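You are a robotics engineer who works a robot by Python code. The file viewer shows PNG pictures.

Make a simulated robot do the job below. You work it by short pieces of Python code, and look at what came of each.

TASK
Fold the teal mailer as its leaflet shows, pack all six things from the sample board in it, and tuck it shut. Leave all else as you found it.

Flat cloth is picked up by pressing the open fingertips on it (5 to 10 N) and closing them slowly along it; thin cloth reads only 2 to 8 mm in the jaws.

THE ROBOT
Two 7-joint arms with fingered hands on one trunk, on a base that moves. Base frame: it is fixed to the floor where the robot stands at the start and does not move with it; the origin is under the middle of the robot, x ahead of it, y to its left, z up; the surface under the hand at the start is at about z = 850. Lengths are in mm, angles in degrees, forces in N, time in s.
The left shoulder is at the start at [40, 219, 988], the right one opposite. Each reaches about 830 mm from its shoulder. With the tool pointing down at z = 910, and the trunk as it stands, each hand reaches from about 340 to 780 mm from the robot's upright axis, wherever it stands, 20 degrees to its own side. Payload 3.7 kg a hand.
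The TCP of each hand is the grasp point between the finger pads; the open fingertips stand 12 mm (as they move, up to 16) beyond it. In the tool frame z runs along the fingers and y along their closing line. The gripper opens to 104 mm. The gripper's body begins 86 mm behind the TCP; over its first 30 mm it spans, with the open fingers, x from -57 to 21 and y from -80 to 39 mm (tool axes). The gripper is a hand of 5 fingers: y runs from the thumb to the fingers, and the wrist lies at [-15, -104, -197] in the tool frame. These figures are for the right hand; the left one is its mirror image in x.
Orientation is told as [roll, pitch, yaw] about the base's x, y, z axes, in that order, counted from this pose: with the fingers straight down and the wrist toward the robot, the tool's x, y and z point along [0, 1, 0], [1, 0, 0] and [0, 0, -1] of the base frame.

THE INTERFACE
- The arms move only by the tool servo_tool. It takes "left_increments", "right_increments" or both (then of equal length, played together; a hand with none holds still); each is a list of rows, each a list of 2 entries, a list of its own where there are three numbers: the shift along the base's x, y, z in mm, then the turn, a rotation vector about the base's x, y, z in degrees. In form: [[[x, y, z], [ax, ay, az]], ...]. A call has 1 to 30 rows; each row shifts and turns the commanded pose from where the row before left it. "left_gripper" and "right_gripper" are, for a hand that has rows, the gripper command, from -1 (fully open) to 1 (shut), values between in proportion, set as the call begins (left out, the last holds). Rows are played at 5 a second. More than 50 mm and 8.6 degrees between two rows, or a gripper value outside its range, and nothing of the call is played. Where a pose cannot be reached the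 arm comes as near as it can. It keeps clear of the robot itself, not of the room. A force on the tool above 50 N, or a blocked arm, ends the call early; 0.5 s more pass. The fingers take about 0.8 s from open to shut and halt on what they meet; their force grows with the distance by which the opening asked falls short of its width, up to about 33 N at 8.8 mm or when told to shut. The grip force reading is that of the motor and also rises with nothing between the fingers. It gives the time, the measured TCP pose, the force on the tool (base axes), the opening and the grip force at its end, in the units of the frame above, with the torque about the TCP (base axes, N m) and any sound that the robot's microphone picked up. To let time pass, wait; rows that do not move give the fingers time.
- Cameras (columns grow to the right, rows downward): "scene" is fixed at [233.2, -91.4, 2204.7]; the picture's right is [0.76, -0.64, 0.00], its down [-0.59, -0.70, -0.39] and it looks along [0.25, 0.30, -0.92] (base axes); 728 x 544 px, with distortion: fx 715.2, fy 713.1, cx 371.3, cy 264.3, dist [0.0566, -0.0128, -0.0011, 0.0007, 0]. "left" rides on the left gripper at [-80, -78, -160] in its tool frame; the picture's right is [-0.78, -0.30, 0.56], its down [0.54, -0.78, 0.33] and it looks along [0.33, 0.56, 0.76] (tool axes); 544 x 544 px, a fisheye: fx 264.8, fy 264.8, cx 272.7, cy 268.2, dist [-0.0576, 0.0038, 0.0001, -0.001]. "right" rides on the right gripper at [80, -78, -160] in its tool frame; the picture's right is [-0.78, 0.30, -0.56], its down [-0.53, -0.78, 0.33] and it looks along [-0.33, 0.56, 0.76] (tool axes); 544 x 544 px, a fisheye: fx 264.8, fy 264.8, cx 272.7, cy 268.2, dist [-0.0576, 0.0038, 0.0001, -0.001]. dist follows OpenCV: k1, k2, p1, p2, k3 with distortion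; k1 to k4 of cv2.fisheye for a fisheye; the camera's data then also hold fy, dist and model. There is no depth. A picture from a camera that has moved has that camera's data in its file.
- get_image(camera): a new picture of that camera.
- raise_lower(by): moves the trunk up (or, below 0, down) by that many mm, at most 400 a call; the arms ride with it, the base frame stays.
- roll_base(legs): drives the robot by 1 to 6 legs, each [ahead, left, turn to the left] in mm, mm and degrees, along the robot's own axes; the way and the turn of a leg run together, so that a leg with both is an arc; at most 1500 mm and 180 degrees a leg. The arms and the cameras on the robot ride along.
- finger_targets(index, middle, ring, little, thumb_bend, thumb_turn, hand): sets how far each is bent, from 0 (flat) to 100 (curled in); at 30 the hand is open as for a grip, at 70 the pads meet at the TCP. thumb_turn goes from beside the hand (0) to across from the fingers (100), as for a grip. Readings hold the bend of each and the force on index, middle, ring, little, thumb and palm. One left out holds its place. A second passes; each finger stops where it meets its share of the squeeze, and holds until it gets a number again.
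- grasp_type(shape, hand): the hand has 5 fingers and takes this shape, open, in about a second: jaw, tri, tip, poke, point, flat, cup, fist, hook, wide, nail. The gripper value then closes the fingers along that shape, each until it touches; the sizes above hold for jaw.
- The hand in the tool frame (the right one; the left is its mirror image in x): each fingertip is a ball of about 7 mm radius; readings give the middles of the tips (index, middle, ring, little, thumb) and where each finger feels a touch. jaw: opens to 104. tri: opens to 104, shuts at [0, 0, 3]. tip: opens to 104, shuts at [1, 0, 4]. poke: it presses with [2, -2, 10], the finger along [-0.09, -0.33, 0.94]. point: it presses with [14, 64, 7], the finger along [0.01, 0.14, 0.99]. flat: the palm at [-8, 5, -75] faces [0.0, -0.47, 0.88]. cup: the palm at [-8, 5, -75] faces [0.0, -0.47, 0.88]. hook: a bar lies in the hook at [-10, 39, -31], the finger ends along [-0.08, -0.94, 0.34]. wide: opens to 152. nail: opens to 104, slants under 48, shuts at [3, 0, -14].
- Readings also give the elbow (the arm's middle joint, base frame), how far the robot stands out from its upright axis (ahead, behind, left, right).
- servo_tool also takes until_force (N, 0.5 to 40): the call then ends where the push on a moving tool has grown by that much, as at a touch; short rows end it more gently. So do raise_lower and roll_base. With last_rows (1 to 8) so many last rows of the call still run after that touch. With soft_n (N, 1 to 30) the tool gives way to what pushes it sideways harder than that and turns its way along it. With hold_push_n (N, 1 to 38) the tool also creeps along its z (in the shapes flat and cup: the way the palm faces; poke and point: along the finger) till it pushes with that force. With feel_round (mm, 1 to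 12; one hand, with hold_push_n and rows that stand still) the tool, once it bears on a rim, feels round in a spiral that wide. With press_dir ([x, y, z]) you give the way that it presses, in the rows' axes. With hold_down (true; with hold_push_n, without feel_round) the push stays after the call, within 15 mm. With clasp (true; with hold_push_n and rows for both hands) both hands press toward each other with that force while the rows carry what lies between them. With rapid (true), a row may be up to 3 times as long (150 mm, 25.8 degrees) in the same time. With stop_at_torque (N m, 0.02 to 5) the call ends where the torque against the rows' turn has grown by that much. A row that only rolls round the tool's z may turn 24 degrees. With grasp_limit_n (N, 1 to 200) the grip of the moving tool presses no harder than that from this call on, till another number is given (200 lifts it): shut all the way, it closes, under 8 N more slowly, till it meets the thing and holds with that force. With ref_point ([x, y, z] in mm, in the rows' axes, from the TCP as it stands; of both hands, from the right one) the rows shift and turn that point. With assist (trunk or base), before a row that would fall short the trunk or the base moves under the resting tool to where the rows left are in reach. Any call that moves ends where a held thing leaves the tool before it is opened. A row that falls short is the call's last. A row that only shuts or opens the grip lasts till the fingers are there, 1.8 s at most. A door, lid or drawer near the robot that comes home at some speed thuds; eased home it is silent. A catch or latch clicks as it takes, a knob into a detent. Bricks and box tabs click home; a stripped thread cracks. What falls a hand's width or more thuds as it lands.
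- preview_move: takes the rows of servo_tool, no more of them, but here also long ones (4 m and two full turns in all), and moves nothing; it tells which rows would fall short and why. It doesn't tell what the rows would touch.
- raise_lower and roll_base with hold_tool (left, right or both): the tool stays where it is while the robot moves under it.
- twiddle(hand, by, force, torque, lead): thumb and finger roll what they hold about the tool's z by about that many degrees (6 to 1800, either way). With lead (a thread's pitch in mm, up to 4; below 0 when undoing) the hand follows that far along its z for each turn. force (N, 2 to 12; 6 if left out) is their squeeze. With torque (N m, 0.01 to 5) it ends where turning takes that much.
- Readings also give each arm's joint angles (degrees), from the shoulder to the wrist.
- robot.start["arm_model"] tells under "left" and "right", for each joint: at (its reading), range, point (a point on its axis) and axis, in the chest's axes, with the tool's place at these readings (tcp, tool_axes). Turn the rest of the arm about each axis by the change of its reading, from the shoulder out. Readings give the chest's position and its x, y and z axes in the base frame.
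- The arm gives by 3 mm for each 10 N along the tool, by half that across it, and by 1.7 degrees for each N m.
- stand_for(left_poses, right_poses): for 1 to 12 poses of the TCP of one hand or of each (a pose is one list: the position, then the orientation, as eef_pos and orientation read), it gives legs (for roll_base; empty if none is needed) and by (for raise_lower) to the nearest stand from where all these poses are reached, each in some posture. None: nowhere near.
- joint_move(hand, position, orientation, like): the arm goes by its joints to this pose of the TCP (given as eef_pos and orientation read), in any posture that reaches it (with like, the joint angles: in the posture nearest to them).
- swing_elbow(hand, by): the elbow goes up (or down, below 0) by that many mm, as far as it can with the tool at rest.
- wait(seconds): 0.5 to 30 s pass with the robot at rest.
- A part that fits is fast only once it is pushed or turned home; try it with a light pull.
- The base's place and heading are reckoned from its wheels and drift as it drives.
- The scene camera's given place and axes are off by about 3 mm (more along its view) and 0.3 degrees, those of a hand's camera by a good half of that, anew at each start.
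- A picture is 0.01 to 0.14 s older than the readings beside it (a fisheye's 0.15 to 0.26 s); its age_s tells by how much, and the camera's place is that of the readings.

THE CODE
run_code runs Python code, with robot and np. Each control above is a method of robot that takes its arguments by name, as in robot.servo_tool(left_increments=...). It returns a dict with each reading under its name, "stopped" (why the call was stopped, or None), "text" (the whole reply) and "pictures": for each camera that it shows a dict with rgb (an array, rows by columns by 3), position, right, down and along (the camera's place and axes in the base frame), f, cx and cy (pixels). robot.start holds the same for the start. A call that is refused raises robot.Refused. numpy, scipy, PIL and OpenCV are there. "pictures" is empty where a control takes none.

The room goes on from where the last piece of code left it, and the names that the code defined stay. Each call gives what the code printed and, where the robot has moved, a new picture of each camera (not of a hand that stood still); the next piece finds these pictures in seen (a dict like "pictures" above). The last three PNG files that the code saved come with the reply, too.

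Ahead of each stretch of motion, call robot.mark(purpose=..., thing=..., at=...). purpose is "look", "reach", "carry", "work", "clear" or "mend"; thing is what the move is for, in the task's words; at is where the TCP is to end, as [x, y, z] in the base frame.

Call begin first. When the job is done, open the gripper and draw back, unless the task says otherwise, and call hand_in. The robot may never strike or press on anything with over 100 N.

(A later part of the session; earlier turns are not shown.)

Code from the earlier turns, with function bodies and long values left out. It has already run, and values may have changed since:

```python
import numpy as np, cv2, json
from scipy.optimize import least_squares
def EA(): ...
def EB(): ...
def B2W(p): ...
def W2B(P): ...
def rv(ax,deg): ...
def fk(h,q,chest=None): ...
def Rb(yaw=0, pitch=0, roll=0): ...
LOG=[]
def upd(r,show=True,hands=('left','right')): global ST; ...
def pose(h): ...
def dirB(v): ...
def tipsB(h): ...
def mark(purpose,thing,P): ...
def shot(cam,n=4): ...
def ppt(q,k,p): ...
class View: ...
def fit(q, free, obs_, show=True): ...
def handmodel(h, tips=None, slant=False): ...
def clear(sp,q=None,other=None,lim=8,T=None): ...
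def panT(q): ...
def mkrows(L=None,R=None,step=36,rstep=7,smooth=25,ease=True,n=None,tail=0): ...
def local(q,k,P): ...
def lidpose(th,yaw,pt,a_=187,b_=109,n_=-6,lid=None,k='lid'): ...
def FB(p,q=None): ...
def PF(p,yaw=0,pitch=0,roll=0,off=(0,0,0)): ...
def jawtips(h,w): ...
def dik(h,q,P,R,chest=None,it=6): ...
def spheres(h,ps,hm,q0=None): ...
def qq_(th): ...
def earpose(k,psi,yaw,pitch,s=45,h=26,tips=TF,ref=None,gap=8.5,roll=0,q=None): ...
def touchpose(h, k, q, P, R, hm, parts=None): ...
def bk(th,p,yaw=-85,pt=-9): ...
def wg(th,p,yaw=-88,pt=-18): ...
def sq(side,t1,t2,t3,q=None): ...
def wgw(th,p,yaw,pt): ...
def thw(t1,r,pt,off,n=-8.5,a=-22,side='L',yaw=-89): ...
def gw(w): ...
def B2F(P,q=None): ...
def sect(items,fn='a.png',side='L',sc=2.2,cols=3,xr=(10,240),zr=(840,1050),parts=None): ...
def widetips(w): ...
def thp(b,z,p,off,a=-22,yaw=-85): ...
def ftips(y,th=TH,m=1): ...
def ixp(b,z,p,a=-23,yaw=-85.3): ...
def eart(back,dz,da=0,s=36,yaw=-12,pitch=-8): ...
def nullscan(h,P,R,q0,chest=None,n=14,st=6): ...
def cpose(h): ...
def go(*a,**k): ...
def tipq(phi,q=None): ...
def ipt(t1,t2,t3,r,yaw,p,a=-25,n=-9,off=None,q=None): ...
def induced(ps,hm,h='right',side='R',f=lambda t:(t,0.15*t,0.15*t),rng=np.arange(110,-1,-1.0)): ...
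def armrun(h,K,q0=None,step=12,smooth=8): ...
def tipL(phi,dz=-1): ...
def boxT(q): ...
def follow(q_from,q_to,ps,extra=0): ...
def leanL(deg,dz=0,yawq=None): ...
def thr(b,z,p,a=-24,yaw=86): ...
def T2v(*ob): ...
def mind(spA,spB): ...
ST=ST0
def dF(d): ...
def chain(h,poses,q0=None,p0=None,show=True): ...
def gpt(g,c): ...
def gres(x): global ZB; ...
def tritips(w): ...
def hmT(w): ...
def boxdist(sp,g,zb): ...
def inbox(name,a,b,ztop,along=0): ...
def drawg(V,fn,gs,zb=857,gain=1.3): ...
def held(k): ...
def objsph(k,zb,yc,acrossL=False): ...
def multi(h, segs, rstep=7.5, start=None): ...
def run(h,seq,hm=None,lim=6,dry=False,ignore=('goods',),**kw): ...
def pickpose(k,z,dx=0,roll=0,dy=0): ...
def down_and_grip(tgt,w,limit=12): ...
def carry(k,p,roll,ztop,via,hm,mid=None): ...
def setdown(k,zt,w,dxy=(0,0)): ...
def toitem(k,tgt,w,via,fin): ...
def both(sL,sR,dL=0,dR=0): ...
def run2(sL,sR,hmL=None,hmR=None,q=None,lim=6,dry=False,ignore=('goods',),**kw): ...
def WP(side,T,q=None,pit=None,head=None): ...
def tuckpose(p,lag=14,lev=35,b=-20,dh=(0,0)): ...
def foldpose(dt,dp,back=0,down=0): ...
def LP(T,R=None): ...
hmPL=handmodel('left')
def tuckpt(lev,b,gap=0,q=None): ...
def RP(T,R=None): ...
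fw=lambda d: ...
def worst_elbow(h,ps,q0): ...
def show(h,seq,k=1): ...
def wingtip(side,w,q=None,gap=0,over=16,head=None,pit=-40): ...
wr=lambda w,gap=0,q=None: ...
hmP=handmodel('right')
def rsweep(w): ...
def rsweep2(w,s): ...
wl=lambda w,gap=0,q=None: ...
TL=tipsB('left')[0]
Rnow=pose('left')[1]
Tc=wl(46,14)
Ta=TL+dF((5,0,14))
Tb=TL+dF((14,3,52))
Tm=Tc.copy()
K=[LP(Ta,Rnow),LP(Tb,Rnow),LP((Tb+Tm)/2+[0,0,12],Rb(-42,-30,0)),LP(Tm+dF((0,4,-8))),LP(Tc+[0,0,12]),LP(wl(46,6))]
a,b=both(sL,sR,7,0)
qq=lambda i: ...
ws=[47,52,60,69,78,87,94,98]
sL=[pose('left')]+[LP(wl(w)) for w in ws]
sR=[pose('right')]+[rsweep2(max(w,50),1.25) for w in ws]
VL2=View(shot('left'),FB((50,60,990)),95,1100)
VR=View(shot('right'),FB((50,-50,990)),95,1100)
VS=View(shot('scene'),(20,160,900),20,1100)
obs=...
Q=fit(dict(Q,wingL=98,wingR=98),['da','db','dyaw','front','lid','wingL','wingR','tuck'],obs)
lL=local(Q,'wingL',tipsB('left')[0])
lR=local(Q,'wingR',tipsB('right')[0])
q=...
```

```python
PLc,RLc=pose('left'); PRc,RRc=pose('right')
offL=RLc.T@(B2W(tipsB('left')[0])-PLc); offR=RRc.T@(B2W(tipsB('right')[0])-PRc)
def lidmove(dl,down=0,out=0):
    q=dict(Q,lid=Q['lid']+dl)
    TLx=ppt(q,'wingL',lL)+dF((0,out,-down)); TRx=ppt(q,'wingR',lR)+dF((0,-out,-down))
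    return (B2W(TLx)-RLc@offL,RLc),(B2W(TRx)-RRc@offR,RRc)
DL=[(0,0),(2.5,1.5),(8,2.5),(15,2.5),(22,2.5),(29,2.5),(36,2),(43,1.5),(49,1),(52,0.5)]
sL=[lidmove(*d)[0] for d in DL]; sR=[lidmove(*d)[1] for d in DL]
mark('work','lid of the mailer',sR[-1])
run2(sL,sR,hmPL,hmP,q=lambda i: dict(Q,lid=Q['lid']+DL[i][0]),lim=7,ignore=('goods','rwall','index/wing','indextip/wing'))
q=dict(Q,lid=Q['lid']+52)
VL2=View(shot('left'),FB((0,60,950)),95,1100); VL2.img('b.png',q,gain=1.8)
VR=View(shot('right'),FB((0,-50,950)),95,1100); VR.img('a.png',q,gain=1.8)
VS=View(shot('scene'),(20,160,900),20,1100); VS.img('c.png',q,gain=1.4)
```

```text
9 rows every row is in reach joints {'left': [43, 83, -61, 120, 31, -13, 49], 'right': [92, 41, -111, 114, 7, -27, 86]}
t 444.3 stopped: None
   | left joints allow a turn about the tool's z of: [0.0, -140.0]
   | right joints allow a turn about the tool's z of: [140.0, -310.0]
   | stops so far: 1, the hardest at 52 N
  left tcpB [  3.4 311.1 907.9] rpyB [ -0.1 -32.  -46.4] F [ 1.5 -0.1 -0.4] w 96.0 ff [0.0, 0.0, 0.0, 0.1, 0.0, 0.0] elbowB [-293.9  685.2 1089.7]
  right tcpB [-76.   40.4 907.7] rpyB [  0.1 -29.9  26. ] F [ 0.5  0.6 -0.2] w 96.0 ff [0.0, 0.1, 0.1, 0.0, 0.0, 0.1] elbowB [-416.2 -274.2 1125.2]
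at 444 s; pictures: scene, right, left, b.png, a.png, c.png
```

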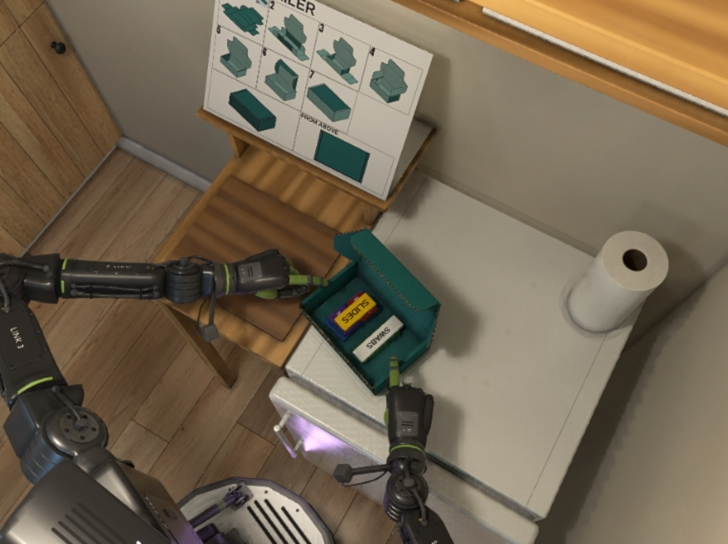

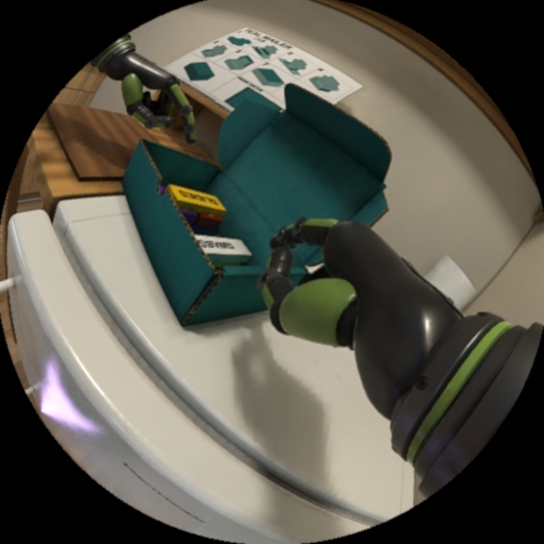

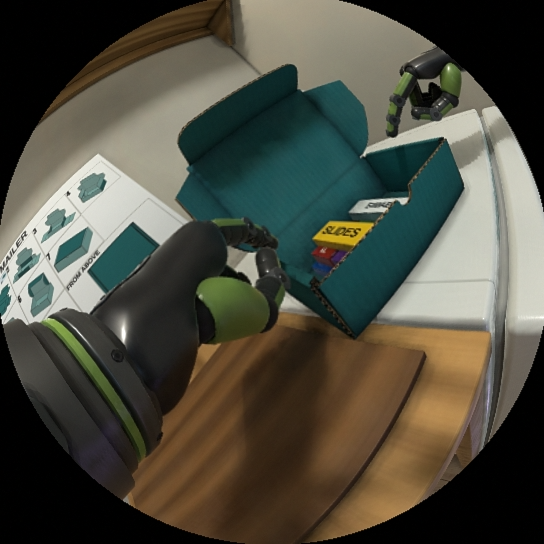

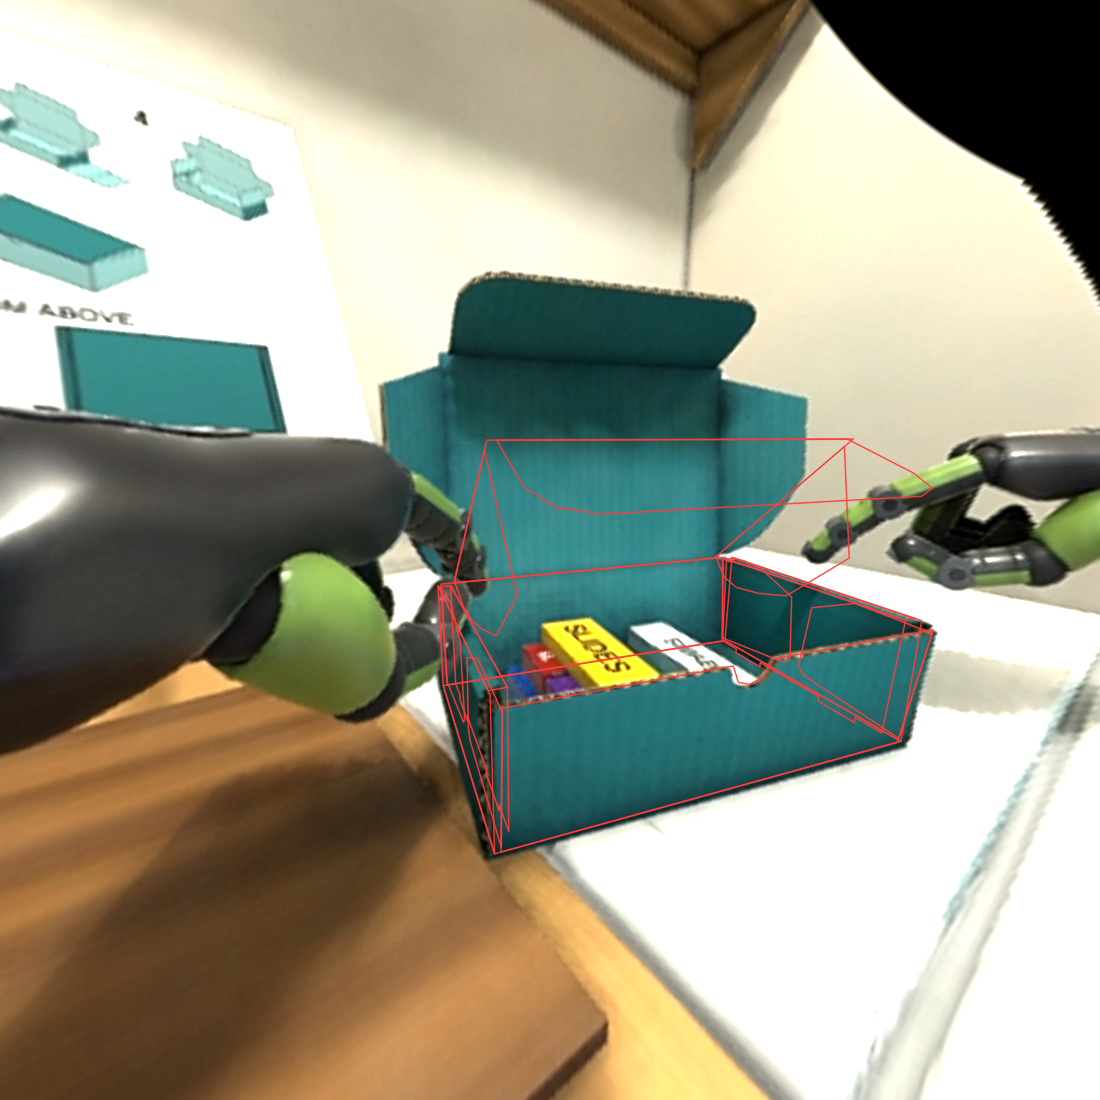

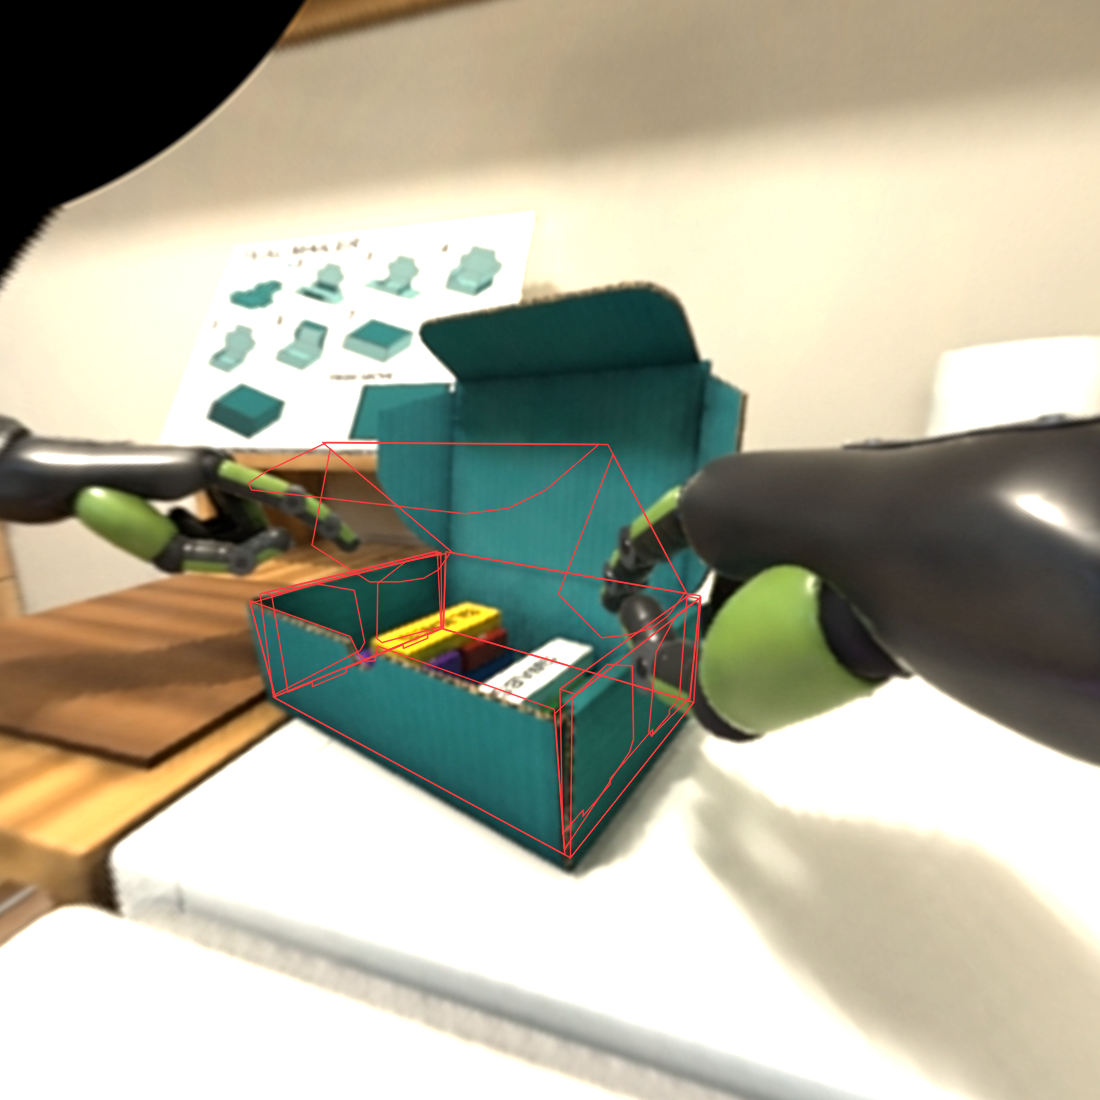

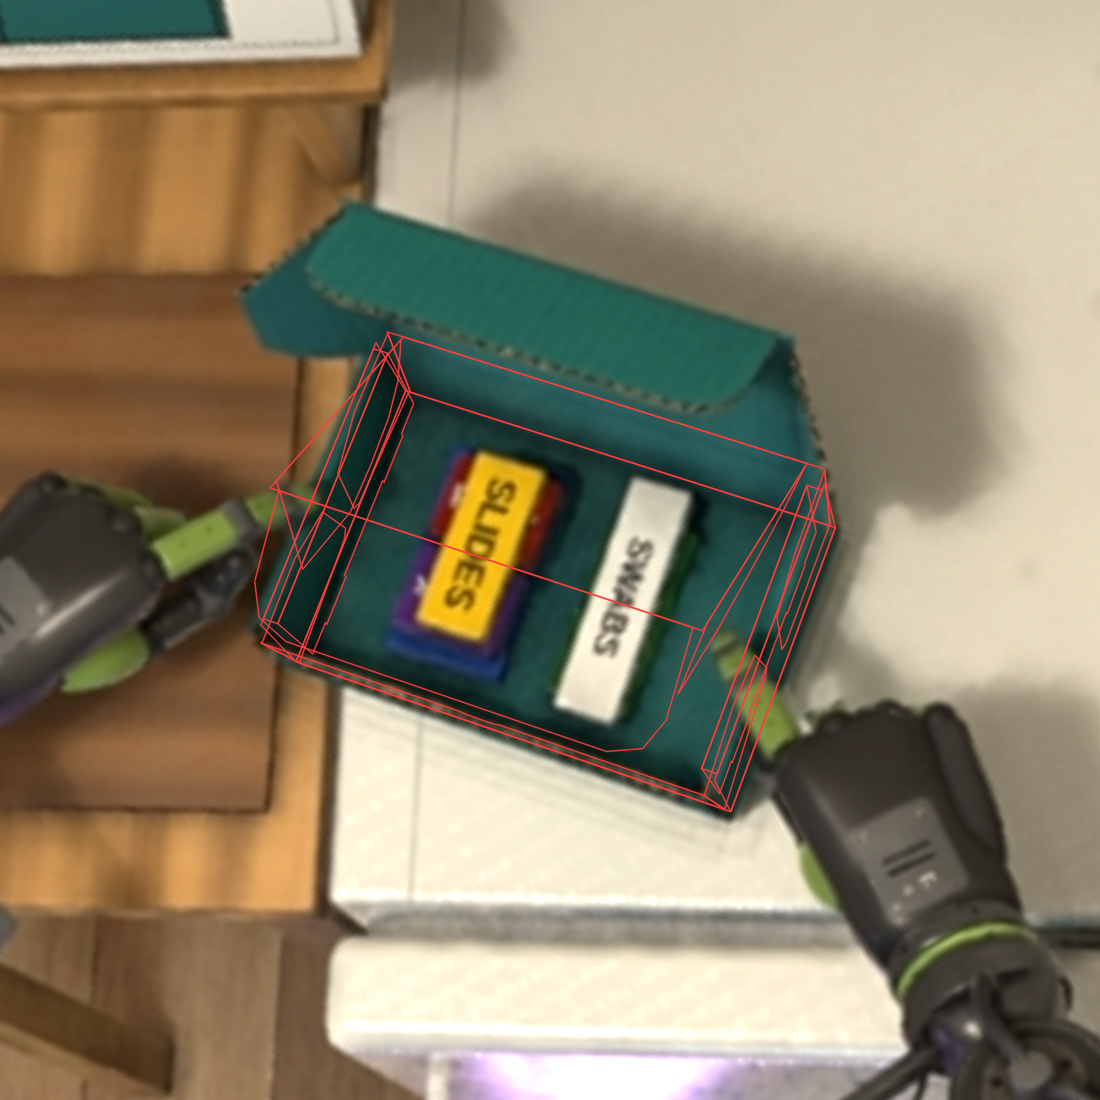

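```python
print(ST['left_bend'],ST['left_fingertips'])
mark('mend','lid of the mailer',pose('left'))
upd(robot.finger_targets(thumb_bend=70,thumb_turn=100,hand='left'),hands=('left',))
print(ST['left_bend'],ST['left_fingertips'])
obs=[(VL2,(500,709),'front',(-133.3,104)),(VL2,(936,633),'front',(-133.3,-104)),(VL2,(749,685),'front',(-123,0)),(VL2,(489,858),'floor',(-70,107.5,-1.5)),(VL2,(908,745),'floor',(-70,-107.5,-1.5)),(VL2,(440,353),'lid',(268.5,96)),(VL2,(721,369),'lid',(268.5,-96)),(VL2,(382,385),'wingL',(243.5,152.5)),(VL2,(807,399),'wingR',(243.5,-152.5)),(VL2,(806,474),'wingR',(195,-152.5)),(VL2,(495,273),'tuck',(328,72)),(VL2,(738,299),'tuck',(328,-72)),
(VR,(570,871),'floor',(-70,-107.5,-1.5)),(VR,(710,361),'lid',(268.5,-96)),(VR,(746,393),'wingR',(243.5,-152.5)),(VR,(378,409),'wingL',(243.5,152.5)),(VR,(378,478),'wingL',(195,152.5)),(VR,(448,551),'back',(133.5,100)),(VR,(250,604),'front',(-133.3,104)),(VR,(559,718),'front',(-133.3,-104)),(VR,(364,661),'front',(-123,0)),(VR,(448,384),'lid',(268.5,96))]
Q=fit(dict(Q,wingL=50,wingR=50),['da','db','dyaw','front','lid','wingL','wingR','tuck'],obs)
```

```text
[29.0, 100.0, 100.0, 100.0, 99.0, 88.0] [[-14.1, 62.2, -0.1], [10.4, -7.0, -59.1], [25.2, -10.1, -61.7], [37.3, -9.9, -66.7], [-17.4, 31.1, -27.4]]
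t 445.6 stopped: None
   | left_mean force: [-0.01, 0.12, -0.2]
   | right_mean force: [0.21, 0.05, 0.17]
   | stops so far: 1, the hardest at 52 N
  left tcpB [  3.4 311.2 908.1] rpyB [ -0.1 -32.  -46.4] F [0.5 0.1 0. ] w 48.2 ff [0.0, 0.1, 0.0, 0.1, 0.0, 0.0] elbowB [-293.9  685.2 1089.7]
[29.0, 100.0, 100.0, 100.0, 75.0, 96.0] [[-14.1, 62.2, -0.1], [10.4, -7.0, -59.1], [25.2, -10.1, -61.7], [37.3, -9.9, -66.7], [-4.7, -0.3, -2.1]]
{'da': np.float64(12.9), 'db': np.float64(161.2), 'dyaw': np.float64(-18.3), 'front': np.float64(82.5), 'lid': np.float64(2.2), 'wingL': np.float64(51.4), 'wingR': np.float64(52.1), 'tuck': np.float64(60.7)} res [ 1.  -0.6 -0.9 -0.7  0.4 -0.3  1.4 -0.4 -1.3  0.7  0.4 -0.3 -1.2  0.1 -0.5 -0.3 -0.6 -0.6 -1.5  0.3  1.5 -3.2  1.3 -2.1  2.  -2.   0.9 -3.8  3.1 -2.3  0.2
 -1.8  1.4 -2.4  0.1  0.6  0.1 -1.8 -0.4 -5.   0.3  0.7  4.6 -0.7]
at 446 s; pictures: scene, left
```

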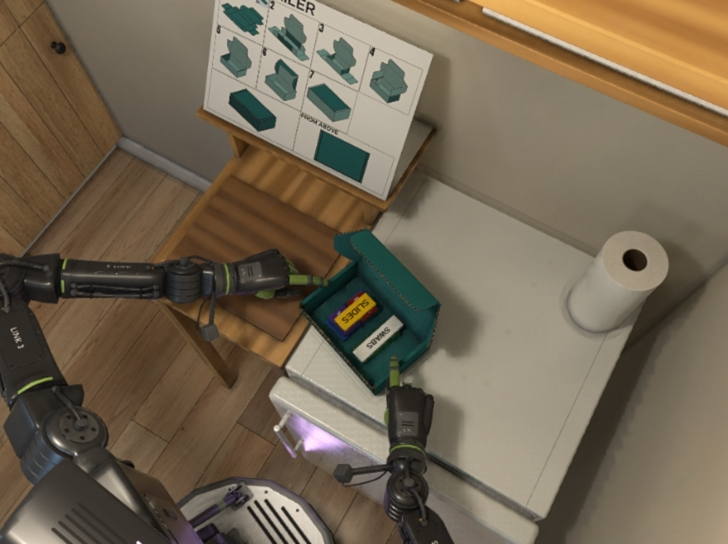

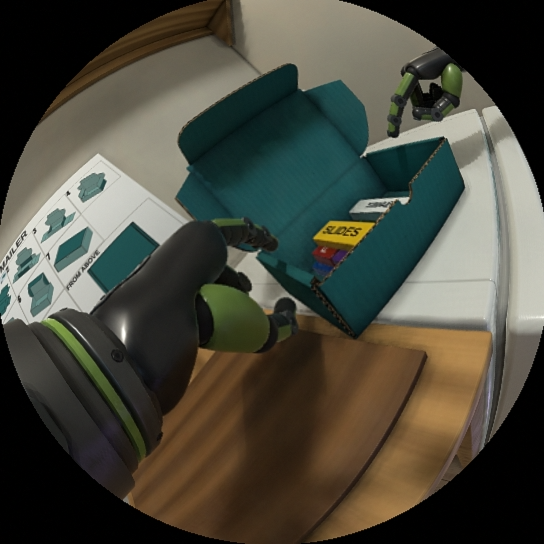

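```python
cs=shot('scene'); cl=shot('left'); cr=shot('right')
from PIL import Image
Image.fromarray(cs['rgb'].astype(np.uint8)).resize((1456,1088),Image.LANCZOS).save('s.png')
Image.fromarray(cl['rgb'].astype(np.uint8)).resize((1088,1088),Image.LANCZOS).save('l.png')
Image.fromarray(cr['rgb'].astype(np.uint8)).resize((1088,1088),Image.LANCZOS).save('r.png')
```

```text
at 446 s; pictures: s.png, l.png, r.png
```

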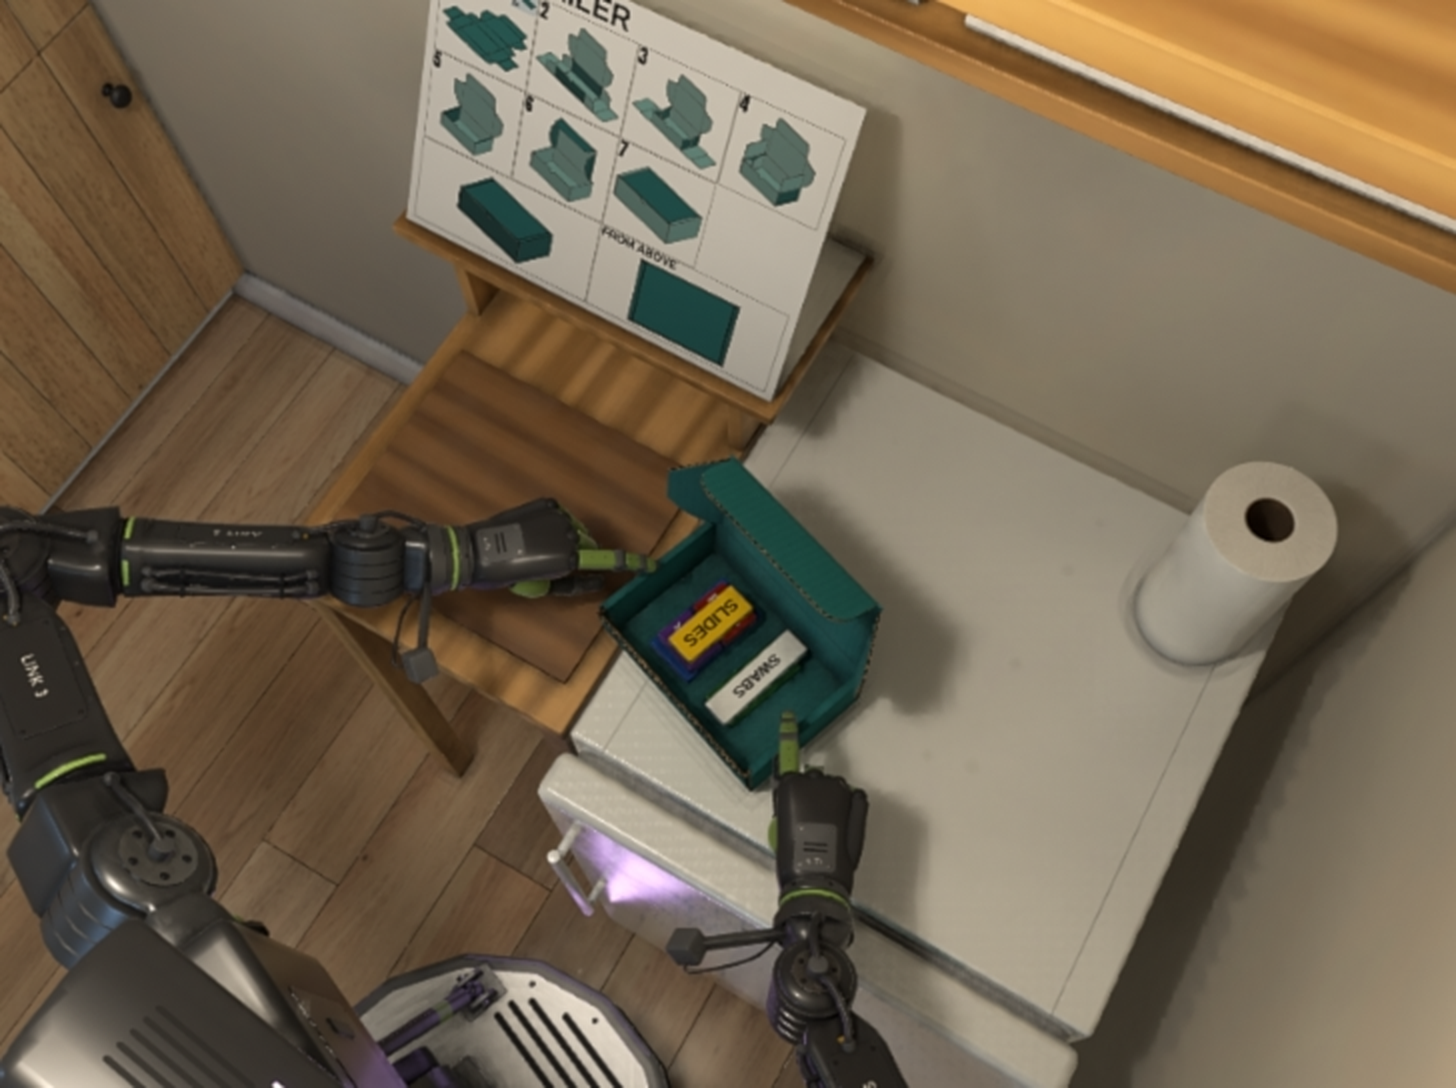

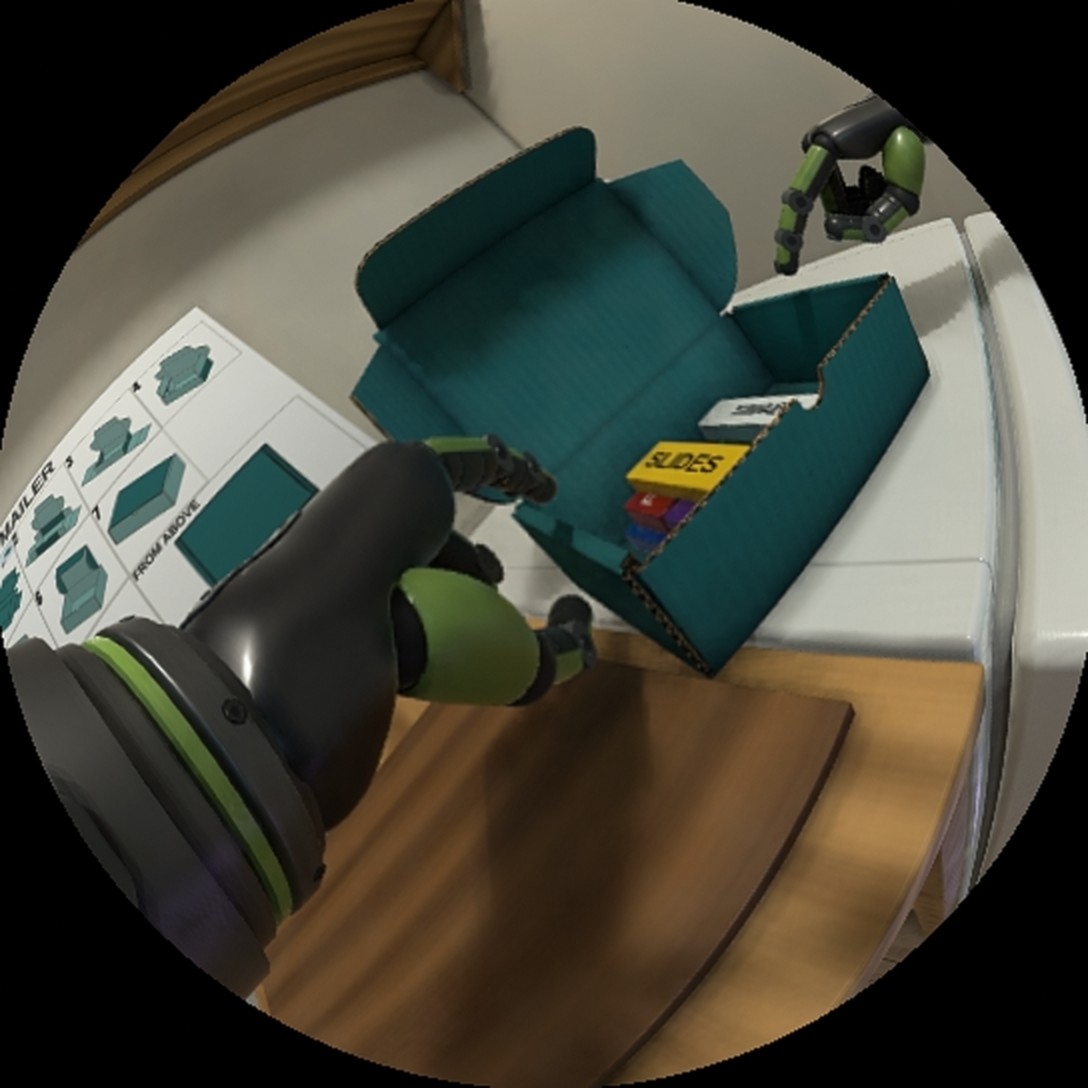

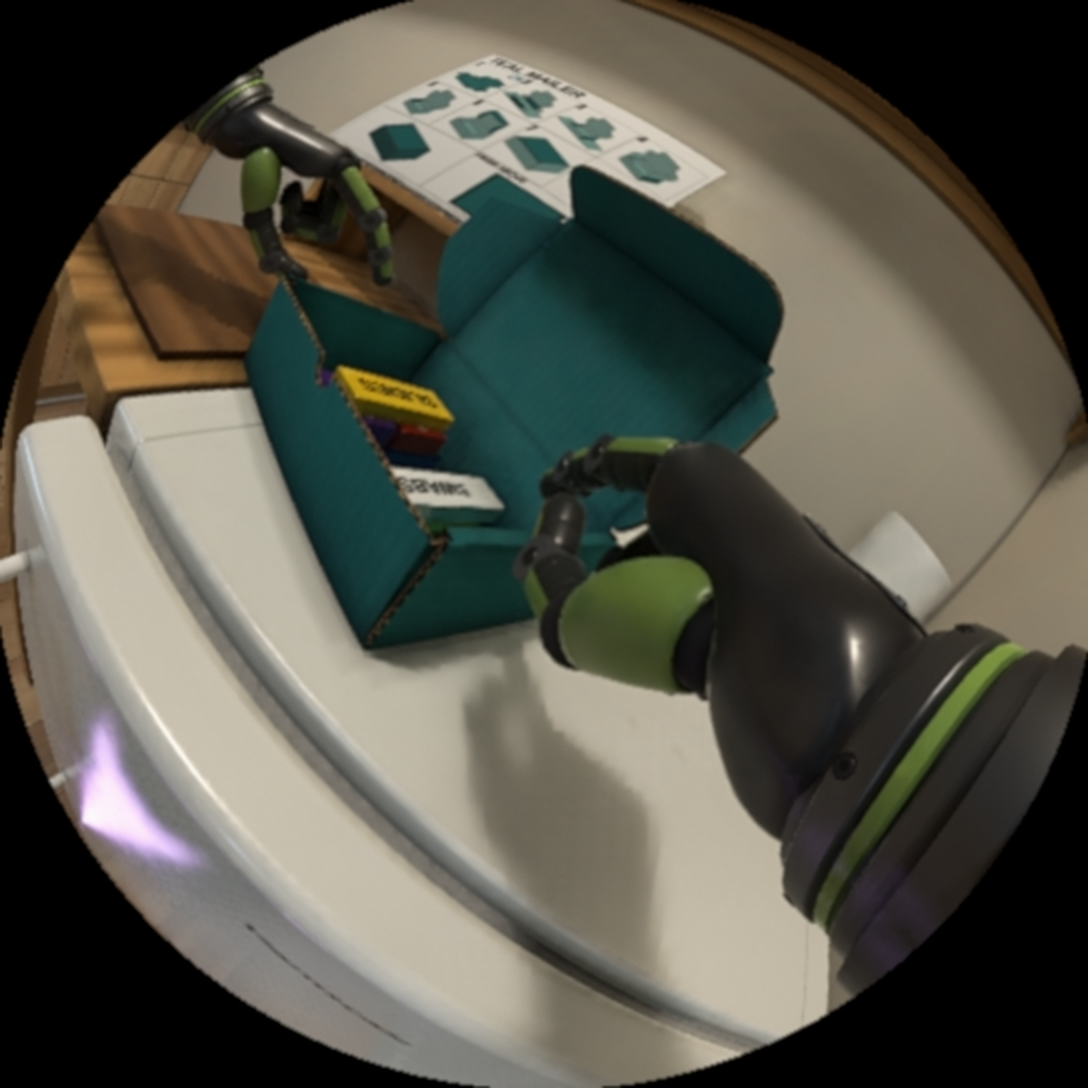

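```python
np.set_printoptions(precision=1,suppress=True,linewidth=160)
TL=np.array(ST['left_fingertips'],float); print(TL); print(np.array(ST['right_fingertips']))
hmL=handmodel('left'); hmR=handmodel('right')
TI,TT=TL[0],TL[4]
def RF(yaw,pitch,roll): return Rb(yaw+Q['dyaw'],pitch,roll)
def dBF(v): # base vector -> blank frame
    return dirB(v)@rv([0,0,1],Q['dyaw'])
def qd(dl=0,**k): return {**Q,'lid':Q['lid']+dl,**k}
def wpt(side,h,lev,q,gap=0):
    sg=1 if side=='L' else -1
    return ppt(q,'wing'+side,(133.5+h,sg*(96+lev),-8.5-gap))
for yaw in(-40,-50,-60):
  for pit in(-30,-45):
    for roll in(-15,0,15):
        R=RF(yaw,pit,roll); d=R@(TI-TT); q=qd(wingL=100)
        # thumb on the wing, index on tuck lever 10
        def f(x):
            T=wpt('L',x[0],x[1],q); I=W2B(B2W(T)+d); l=local(q,'tuck',I); return [l[0]-278.5,l[2]+8.5]
        s=least_squares(f,[97,28]); T=wpt('L',*s.x,q); I=W2B(B2W(T)+d); l=local(q,'tuck',I)
        ps=(B2W(T)-R@TT,R)
        print(yaw,pit,roll,'h,lev',s.x,'idx b',round(l[1]),'d',dBF(d),'|',clear(spheres('left',ps,hmL),q,None,8))
```

```text
[[-14.1  62.2  -0.1]
 [ 10.4  -7.  -59.1]
 [ 25.2 -10.1 -61.7]
 [ 37.3  -9.9 -66.7]
 [ -4.7  -0.3  -2.1]]
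[[ 14.8  63.4  -0.2]
 [-10.7  -7.3 -58.2]
 [-25.6 -10.4 -63.3]
 [-37.7  -9.8 -67.1]
 [ 18.4  30.6 -26.2]]
-40 -30 -15 h,lev [113.3  36.6] idx b 56 d [ 35.1 -42.   31.7] | index/tuck:6 indextip/lid:5 indextip/tuck:0 thumb/wingL:8 thumbtip/wingL:0
-40 -30 0 h,lev [115.4  37.8] idx b 55 d [ 36.2 -42.6  29.5] | index/tuck:6 indextip/lid:5 indextip/tuck:0 middle/tuck:5 thumb/wingL:7 thumbtip/wingL:0
-40 -30 15 h,lev [117.4  39.4] idx b 55 d [ 37.6 -42.8  27.5] | index/tuck:5 indextip/lid:5 indextip/tuck:0 middle/tuck:0 thumb/wingL:6 thumbtip/wingL:0
-40 -45 -15 h,lev [101.   27.9] idx b 64 d [ 27.4 -35.5  44.5] | index/tuck:5 indextip/lid:5 indextip/tuck:0 thumb/wingL:8 thumbtip/wingL:0
-40 -45 0 h,lev [102.7  29.5] idx b 63 d [ 28.9 -36.5  42.8] | index/tuck:4 indextip/lid:5 indextip/tuck:0 thumb/wingL:7 thumbtip/wingL:0
-40 -45 15 h,lev [104.2  31.5] idx b 62 d [ 30.7 -37.   41.1] | index/tuck:0 indextip/lid:5 indextip/tuck:0 thumb/wingL:6 thumbtip/wingL:0
-50 -30 -15 h,lev [113.9  28.6] idx b 52 d [ 27.3 -47.4  31.7] | index/tuck:7 indextip/lid:5 indextip/tuck:0 middle/tuck:6 thumbtip/wingL:0
-50 -30 0 h,lev [116.   29.7] idx b 51 d [ 28.2 -48.3  29.5] | index/tuck:6 indextip/lid:5 indextip/tuck:0 middle/tuck:4 thumb/wingL:8 thumbtip/wingL:0
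-50 -30 15 h,lev [117.9  31.3] idx b 50 d [ 29.6 -48.6  27.5] | index/tuck:5 indextip/lid:5 indextip/tuck:0 middle/tuck:0 thumb/wingL:7 thumbtip/wingL:0
-50 -45 -15 h,lev [101.5  21.2] idx b 61 d [ 20.8 -39.8  44.5] | index/tuck:5 indextip/lid:5 indextip/tuck:0 thumbtip/wingL:0
-50 -45 0 h,lev [103.1  22.6] idx b 59 d [ 22.1 -41.   42.8] | index/tuck:4 indextip/lid:5 indextip/tuck:0 thumb/wingL:8 thumbtip/wingL:0
-50 -45 15 h,lev [104.7  24.5] idx b 58 d [ 23.8 -41.7  41.1] | index/tuck:1 indextip/lid:5 indextip/tuck:0 thumb/wingL:7 thumbtip/wingL:0
-60 -30 -15 h,lev [114.4  19.9] idx b 49 d [ 18.6 -51.5  31.7] | index/tuck:7 indextip/lid:5 indextip/tuck:0 middle/lid:4 middle/tuck:6 thumbtip/wingL:0
-60 -30 0 h,lev [116.6  20.8] idx b 48 d [ 19.4 -52.4  29.5] | index/tuck:6 indextip/lid:5 indextip/tuck:0 middle/tuck:5 thumbtip/wingL:0
-60 -30 15 h,lev [118.5  22.3] idx b 47 d [ 20.7 -53.   27.5] | index/tuck:5 indextip/lid:5 indextip/tuck:0 middle/tuck:2 thumb/wingL:8 thumbtip/wingL:0
-60 -45 -15 h,lev [101.9  13.9] idx b 59 d [ 13.6 -42.8  44.5] | index/tuck:6 indextip/lid:5 indextip/tuck:0 middle/lid:8 thumbtip/lid:8 thumbtip/wingL:0
-60 -45 0 h,lev [103.6  15.1] idx b 58 d [ 14.7 -44.2  42.8] | index/tuck:5 indextip/lid:5 indextip/tuck:0 thumbtip/wingL:0
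-60 -45 15 h,lev [105.2  16.8] idx b 56 d [ 16.2 -45.2  41.1] | index/tuck:3 indextip/lid:5 indextip/tuck:0 thumb/wingL:8 thumbtip/wingL:0
at 446 s; pictures: none, as the robot has not moved
```

```python
bax=lambda q=None: (lambda v: v[0]*EA()+v[1]*EB())(dF((0,1,0)))
def Lpose(dl,yaw=-40,pit=-47,roll=-10,k=0.7,wb=None,gap=0,levi=10,w=100,show=False):
    R0_=RF(yaw,pit,roll); R=rv(bax(),-k*dl+1e-9)@R0_; d=R@(TI-TT); q=qd(dl)
    def f(x):
        qq={**q,'wingL':w}; I=ppt(q,'tuck',(268.5+levi,x[0],-8.5-gap)); T=W2B(B2W(I)-d); return [local(qq,'wingL',T)[2]+8.5]
    s=least_squares(f,[60.]); I=ppt(q,'tuck',(268.5+levi,s.x[0],-8.5-gap)); T=W2B(B2W(I)-d); l=local({**q,'wingL':w},'wingL',T)
    if show: print(dl,'idx',B2F(I),'thumb',B2F(T),'h,lev',round(l[0]-133.5),round(l[1]-96),end=' ')
    return (B2W(I)-R@TI,R)
q0=np.array(ST['left_joint angles'],float); print(q0, [ (j['range']) for j in robot.start['arm_model']['left']['joints']] if 'joints' in robot.start['arm_model']['left'] else robot.start['arm_model']['left'].keys())
for yaw,pit,roll,k in[(-40,-47,-10,0.7),(-40,-47,-10,0.5),(-45,-45,-10,0.6)]:
    print(yaw,pit,roll,k)
    qq=chain('left',[('a',Lpose(0,yaw,pit,roll,k))])
    for dl in(0,15,30,45,55):
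        ps=Lpose(dl,yaw,pit,roll,k,show=True); sp=spheres('left',ps,hmL,qq); print(np.round(qq).astype(int),clear(sp,qd(dl,wingL=100),None,6))
```

```text
[ 42.4  83.5 -60.  120.2  29.5 -12.9  50.3] dict_keys(['at', 'range', 'point', 'axis', 'slides', 'tcp', 'tool_axes'])
-40 -47 -10 0.7
a          [ 60  62 -57  85 145 -30 -63] elbow [-208  612 1049] wrist [  32  445 1070] err 0.0
0 idx [  81.    64.8 1062.9] thumb [  54.4   99.7 1017.4] h,lev 100 27 [ 60  62 -57  85 145 -30 -63] index/tuck:4 indextip/lid:5 indextip/tuck:0 thumbtip/wingL:0
15 idx [  42.7   64.1 1059.3] thumb [  24.8   99.  1009.7] h,lev 102 31 [ 43  64 -42  94 155 -26 -83] index/tuck:5 indextip/lid:5 indextip/tuck:0 thumbtip/wingL:0
30 idx [   6.7   63.5 1045.8] thumb [ -1.9  98.4 993.8] h,lev 104 34 [  24   61  -26   98  163  -27 -105] index/tuck:5 indextip/lid:5 indextip/tuck:0 thumbtip/wingL:0
45 idx [ -24.7   62.9 1023.5] thumb [-23.6  97.8 970.8] h,lev 107 38 [  11   53  -14   98  164  -35 -120] index/tuck:5 indextip/lid:5 indextip/tuck:0 thumbtip/wingL:0
55 idx [ -41.9   62.6 1004.5] thumb [-34.4  97.5 952.3] h,lev 109 40 [   7   47  -10   96  163  -42 -130] index/tuck:6 indextip/lid:5 indextip/tuck:0 thumbtip/wingL:0 wrist/table:12 wrist/board:5 wrist/goods:-10 forearm/board:15 forearm/goods:0
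-40 -47 -10 0.5
a          [ 60  62 -57  85 145 -30 -63] elbow [-208  612 1049] wrist [  32  445 1070] err 0.0
0 idx [  81.    64.8 1062.9] thumb [  54.4   99.7 1017.4] h,lev 100 27 [ 60  62 -57  85 145 -30 -63] index/tuck:4 indextip/lid:5 indextip/tuck:0 thumbtip/wingL:0
15 idx [  42.7   63.7 1059.3] thumb [  22.2   98.6 1010.7] h,lev 104 33 [ 46  65 -46  94 153 -25 -78] index/tuck:5 indextip/lid:5 indextip/tuck:0 thumbtip/wingL:0
30 idx [   6.7   62.7 1045.8] thumb [ -7.3  97.7 995. ] h,lev 108 39 [ 28  65 -31 100 162 -24 -96] index/tuck:6 indextip/lid:5 indextip/tuck:0 thumbtip/wingL:0
45 idx [ -24.7   61.9 1023.5] thumb [-31.9  96.8 971.3] h,lev 113 44 [  12   60  -17  103  164  -28 -110] indextip/lid:5 indextip/tuck:0 thumbtip/wingL:0
55 idx [ -41.9   61.4 1004.5] thumb [-44.5  96.3 951.8] h,lev 116 46 [   5   54  -12  102  164  -33 -119] indextip/lid:5 indextip/tuck:0 thumbtip/wingL:0 wrist/goods:16
-45 -45 -10 0.6
a          [ 65  59 -59  79 146 -38 -64] elbow [-197  600 1055] wrist [  53  447 1079] err 0.0
0 idx [  81.    61.8 1062.9] thumb [  56.4  100.  1019. ] h,lev 102 25 [ 65  59 -59  79 146 -38 -64] index/tuck:5 indextip/lid:5 indextip/tuck:0 thumbtip/wingL:0
15 idx [  42.7   61.  1059.3] thumb [  25.3   99.2 1012. ] h,lev 104 30 [ 52  64 -50  89 154 -33 -79] index/tuck:5 indextip/lid:5 indextip/tuck:0 thumbtip/wingL:0
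30 idx [   6.7   60.2 1045.8] thumb [ -3.2  98.4 996.4] h,lev 107 34 [ 36  65 -38  96 163 -31 -98] index/tuck:6 indextip/lid:5 indextip/tuck:0 thumbtip/wingL:0
45 idx [ -24.7   59.5 1023.5] thumb [-26.6  97.7 973.2] h,lev 111 38 [  18   61  -22   98  164  -34 -113] indextip/lid:5 indextip/tuck:0 thumbtip/wingL:0
55 idx [ -41.9   59.1 1004.5] thumb [-38.6  97.3 954.2] h,lev 113 41 [  11   56  -16   98  164  -39 -122] indextip/lid:5 indextip/tuck:0 thumbtip/wingL:0
at 446 s; pictures: none, as the robot has not moved
```

```python
print(robot.start['arm_model']['left']['range']); print(robot.start['arm_model']['right']['range'])
print(ST['right_joint angles'], W2B(ST['left_elbow']), W2B(ST['right_elbow']))
print({k:ST[k] for k in ST if 'chest' in k or 'base' in k})
for e in LOG[-14:]: print(e.get('time'),e.get('left_joint angles'),np.round(W2B(e['left_elbow'])) if 'left_elbow' in e else '')
```

```text
[[-66.0, 170.0], [-23.0, 147.0], [-147.0, 147.0], [2.0, 144.0], [-164.0, 164.0], [-115.0, 115.0], [-172.0, 172.0]]
[[-66.0, 170.0], [-23.0, 147.0], [-147.0, 147.0], [2.0, 144.0], [-164.0, 164.0], [-115.0, 115.0], [-172.0, 172.0]]
[92.4, 40.6, -111.5, 114.7, 6.9, -27.4, 86.8] [-293.9  685.2 1089.7] [-416.2 -274.2 1125.2]
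{'chest position': [-39.7, 110.9, 1120.2], 'chest axes': [[1.0, -0.0013, -0.0014], [0.0013, 1.0, -0.001], [0.0014, 0.001, 1.0]]}
413.2 [56.6, 78.5, -65.6, 112.8, 20.4, -16.5, 62.7] [-269.  676. 1078.]
415.4 [56.8, 78.5, -65.7, 112.9, 20.7, -16.6, 62.5] [-269.  676. 1078.]
418.7 [54.9, 72.7, -61.6, 122.8, 15.4, -32.1, 66.7] [-251.  656. 1057.]
421.8 [76.9, 60.6, -65.8, 116.1, 48.1, -52.0, 45.0] [-193.  602. 1088.]
423.4 [74.9, 61.1, -65.9, 116.7, 45.8, -50.4, 46.1] [-193.  606. 1082.]
425.1 [75.0, 61.2, -65.8, 116.8, 45.8, -50.4, 46.1] [-192.  603. 1083.]
428.8 [74.8, 61.3, -65.8, 116.9, 45.5, -50.2, 46.2] [-194.  607. 1089.]
430.4 [74.8, 61.3, -65.8, 116.9, 45.6, -50.1, 46.2] [-193.  606. 1087.]
433.1 [74.8, 61.2, -65.8, 116.7, 45.8, -50.6, 46.4] [-192.  605. 1082.]
434.8 [74.9, 61.2, -65.8, 116.7, 45.9, -50.5, 46.2] [-193.  607. 1087.]
439.6 [63.8, 77.0, -66.4, 102.7, 88.5, -20.9, -5.4] [-258.  666. 1084.]
441.7 [61.9, 77.1, -64.9, 111.8, 66.4, -22.0, 18.4] [-260.  667. 1087.]
444.3 [42.2, 83.5, -59.9, 120.2, 29.3, -12.8, 50.5] [-294.  685. 1090.]
445.6 [42.4, 83.5, -60.0, 120.2, 29.5, -12.9, 50.3] [-294.  685. 1090.]
at 446 s; pictures: none, as the robot has not moved
```

```python
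YL,PLI,RLL,KK=-40,-46,-10,0.6
def Lp(dl,gap=0,w=100,levi=10): return Lpose(dl,YL,PLI,RLL,KK,gap=gap,w=w,levi=levi)
pA=Lp(0); TA=W2B(pA[0]+pA[1]@TT); print(B2F(TA))
def Lth(Tf,R=None): R=pA[1] if R is None else R; return (B2W(FB(Tf))-R@TT,R)
tf=B2F(TA)
pre=Lth(tf+[10,44,9])
qL=np.array(ST['left_joint angles'],float)
qq=dik('left',[60,62,-57,85,-35,30,117],pre[0],pre[1],it=30); print('pre',qq,W2B(fk('left',qq)[2])[[3,5]])
q2=qq.copy()
for dl in (0,15,30,45,55):
    ps=Lp(dl); q2=dik('left',q2,ps[0],ps[1],it=30); print(dl,q2,W2B(fk('left',q2)[2])[3])
# null-space family at pre
def fam(h,q,ps,n=8,st=0.15):
    out=[]
    for sg in(-1,1):
        x=q.copy(); prev=None
        for i in range(n):
            p,r,pts,ax=fk(h,x); J=np.vstack([np.cross(ax,p-pts).T,ax.T*300]); nv=np.linalg.svd(J)[2][-1]
            if prev is None: nv*=sg*np.sign(nv[2])
            else: nv*=np.sign(nv@prev)
            prev=nv; x=dik(h,x+np.degrees(nv*st),ps[0],ps[1],it=10); out.append((sg*(i+1),x.copy(),W2B(fk(h,x)[2])[3]))
    for o in sorted(out,key=lambda o:o[0]): print(o[0],np.round(o[1]).astype(int),np.round(o[2]))
fam('left',qq,pre,6,0.25)
for u in np.linspace(0,1,9):
    x=qL+(qq-qL)*u; p,r,pts,_=fk('left',x); print(round(u,2),B2F(W2B(p+r@TI)),B2F(W2B(p+r@TT)),clear(spheres('left',(p,r),hmL),Q,None,8))
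```

```text
[  53.8   99.6 1018.2]
pre [ 62.3  61.9 -55.5  77.1 -33.7  38.3 116.1] [[-206.8  612.4 1055.4]
 [  54.8  482.4 1083.5]]
0 [ 61.6  61.9 -58.2  85.4 -36.3  29.7 119.6] [-207.7  612.5 1052.6]
15 [ 46.   65.2 -45.6  94.4 -27.1  25.  101.7] [-237.1  634.  1030.2]
30 [ 26.9  64.  -29.4  99.9 -17.8  24.9  80.9] [-267.9  643.8  997.3]
45 [ 11.9  58.  -16.7 101.5 -14.1  29.8  63.8] [-299.3  639.3  956. ]
55 [  6.   52.4 -11.5 100.1 -14.6  35.4  55. ] [-318.5  628.   927.7]
-6 [  99   64 -111   77   12   35   86] [-201.  615. 1139.]
-5 [  93   65 -102   77    4   34   92] [-202.  618. 1125.]
-4 [ 87  65 -92  77  -4  34  97] [-204.  619. 1112.]
-3 [ 80  65 -83  77 -11  35 102] [-205.  619. 1098.]
-2 [ 74  64 -74  77 -18  36 107] [-205.  618. 1085.]
-1 [ 68  63 -65  77 -26  37 111] [-206.  616. 1070.]
1 [ 57  60 -46  77 -41  41 121] [-207.  607. 1039.]
2 [ 52  57 -37  77 -49  43 125] [-207.  599. 1022.]
3 [ 48  53 -28  77 -58  47 129] [-207.  588. 1003.]
4 [ 45  49 -19  77 -66  52 132] [-206.  573.  984.]
5 [ 43  44 -11  77 -74  57 134] [-205.  554.  966.]
6 [ 42  38  -3  77 -82  63 136] [-202.  530.  950.]
0.0 [-17.3 101.3 943.2] [-60.6 135.  911.7] 
0.12 [ 11.1 104.5 980.7] [-28.1 136.  942.3] 
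0.25 [  31.4  105.9 1013.9] [ -3.2 136.1 970.4] 
0.38 [  45.8  105.9 1040.8] [ 15.4 135.5 993.9] 
0.5 [  56.3  105.1 1060.7] [  29.3  134.8 1011.9] indextip/tuck:6 thumbtip/wingL:1
0.62 [  65.   104.1 1073.3] [  40.1  134.7 1023.9] indextip/tuck:6 thumb/wingL:2 thumbtip/wingL:-5
0.75 [  73.1  103.8 1078.9] [  48.9  135.7 1029.9] thumb/wingL:2 thumbtip/wingL:1
0.88 [  81.7  104.9 1078.1] [  56.7  138.5 1030.7] 
1.0 [  91.   108.1 1071.9] [  63.8  143.6 1027.2]
at 446 s; pictures: none, as the robot has not moved
```

```python
print('shoulders',W2B(fk('left',qL)[2][1]),W2B(fk('right',np.array(ST['right_joint angles']))[2][1]))
def Lc(dl,R,ht=90,w=100,gap=0):
    # thumb on the wing at height ht, index on the lid's outer face
    d=R@(TI-TT); q=qd(dl,wingL=w)
    def f(x):
        T=wpt('L',ht,x[0],q); return [local(q,'lid',W2B(B2W(T)+d))[2]+8.5+gap]
    s=least_squares(f,[30.]); T=wpt('L',ht,s.x[0],q); l=local(q,'lid',W2B(B2W(T)+d))
    return (B2W(T)-R@TT,R),s.x[0],l[0]-133.5,l[1]
res=[]
for yaw in(-55,-65,-75,-85,-95):
  for pit in(-30,-45,-60):
    for roll in(0,20,40,-20,-40,-60):
        R=RF(yaw,pit,roll); ps,lev,hi,bi=Lc(0,R,85)
        if lev<22 or bi>88: continue
        print(yaw,pit,roll,'lev',round(lev),'idx h,b',round(hi),round(bi),'|',clear(spheres('left',ps,hmL),qd(0,wingL=100),None,5))
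```

```text
shoulders [-440.5  407.3 1121.1] [-588.5   -5.3 1120.7]
at 446 s; pictures: none, as the robot has not moved
```

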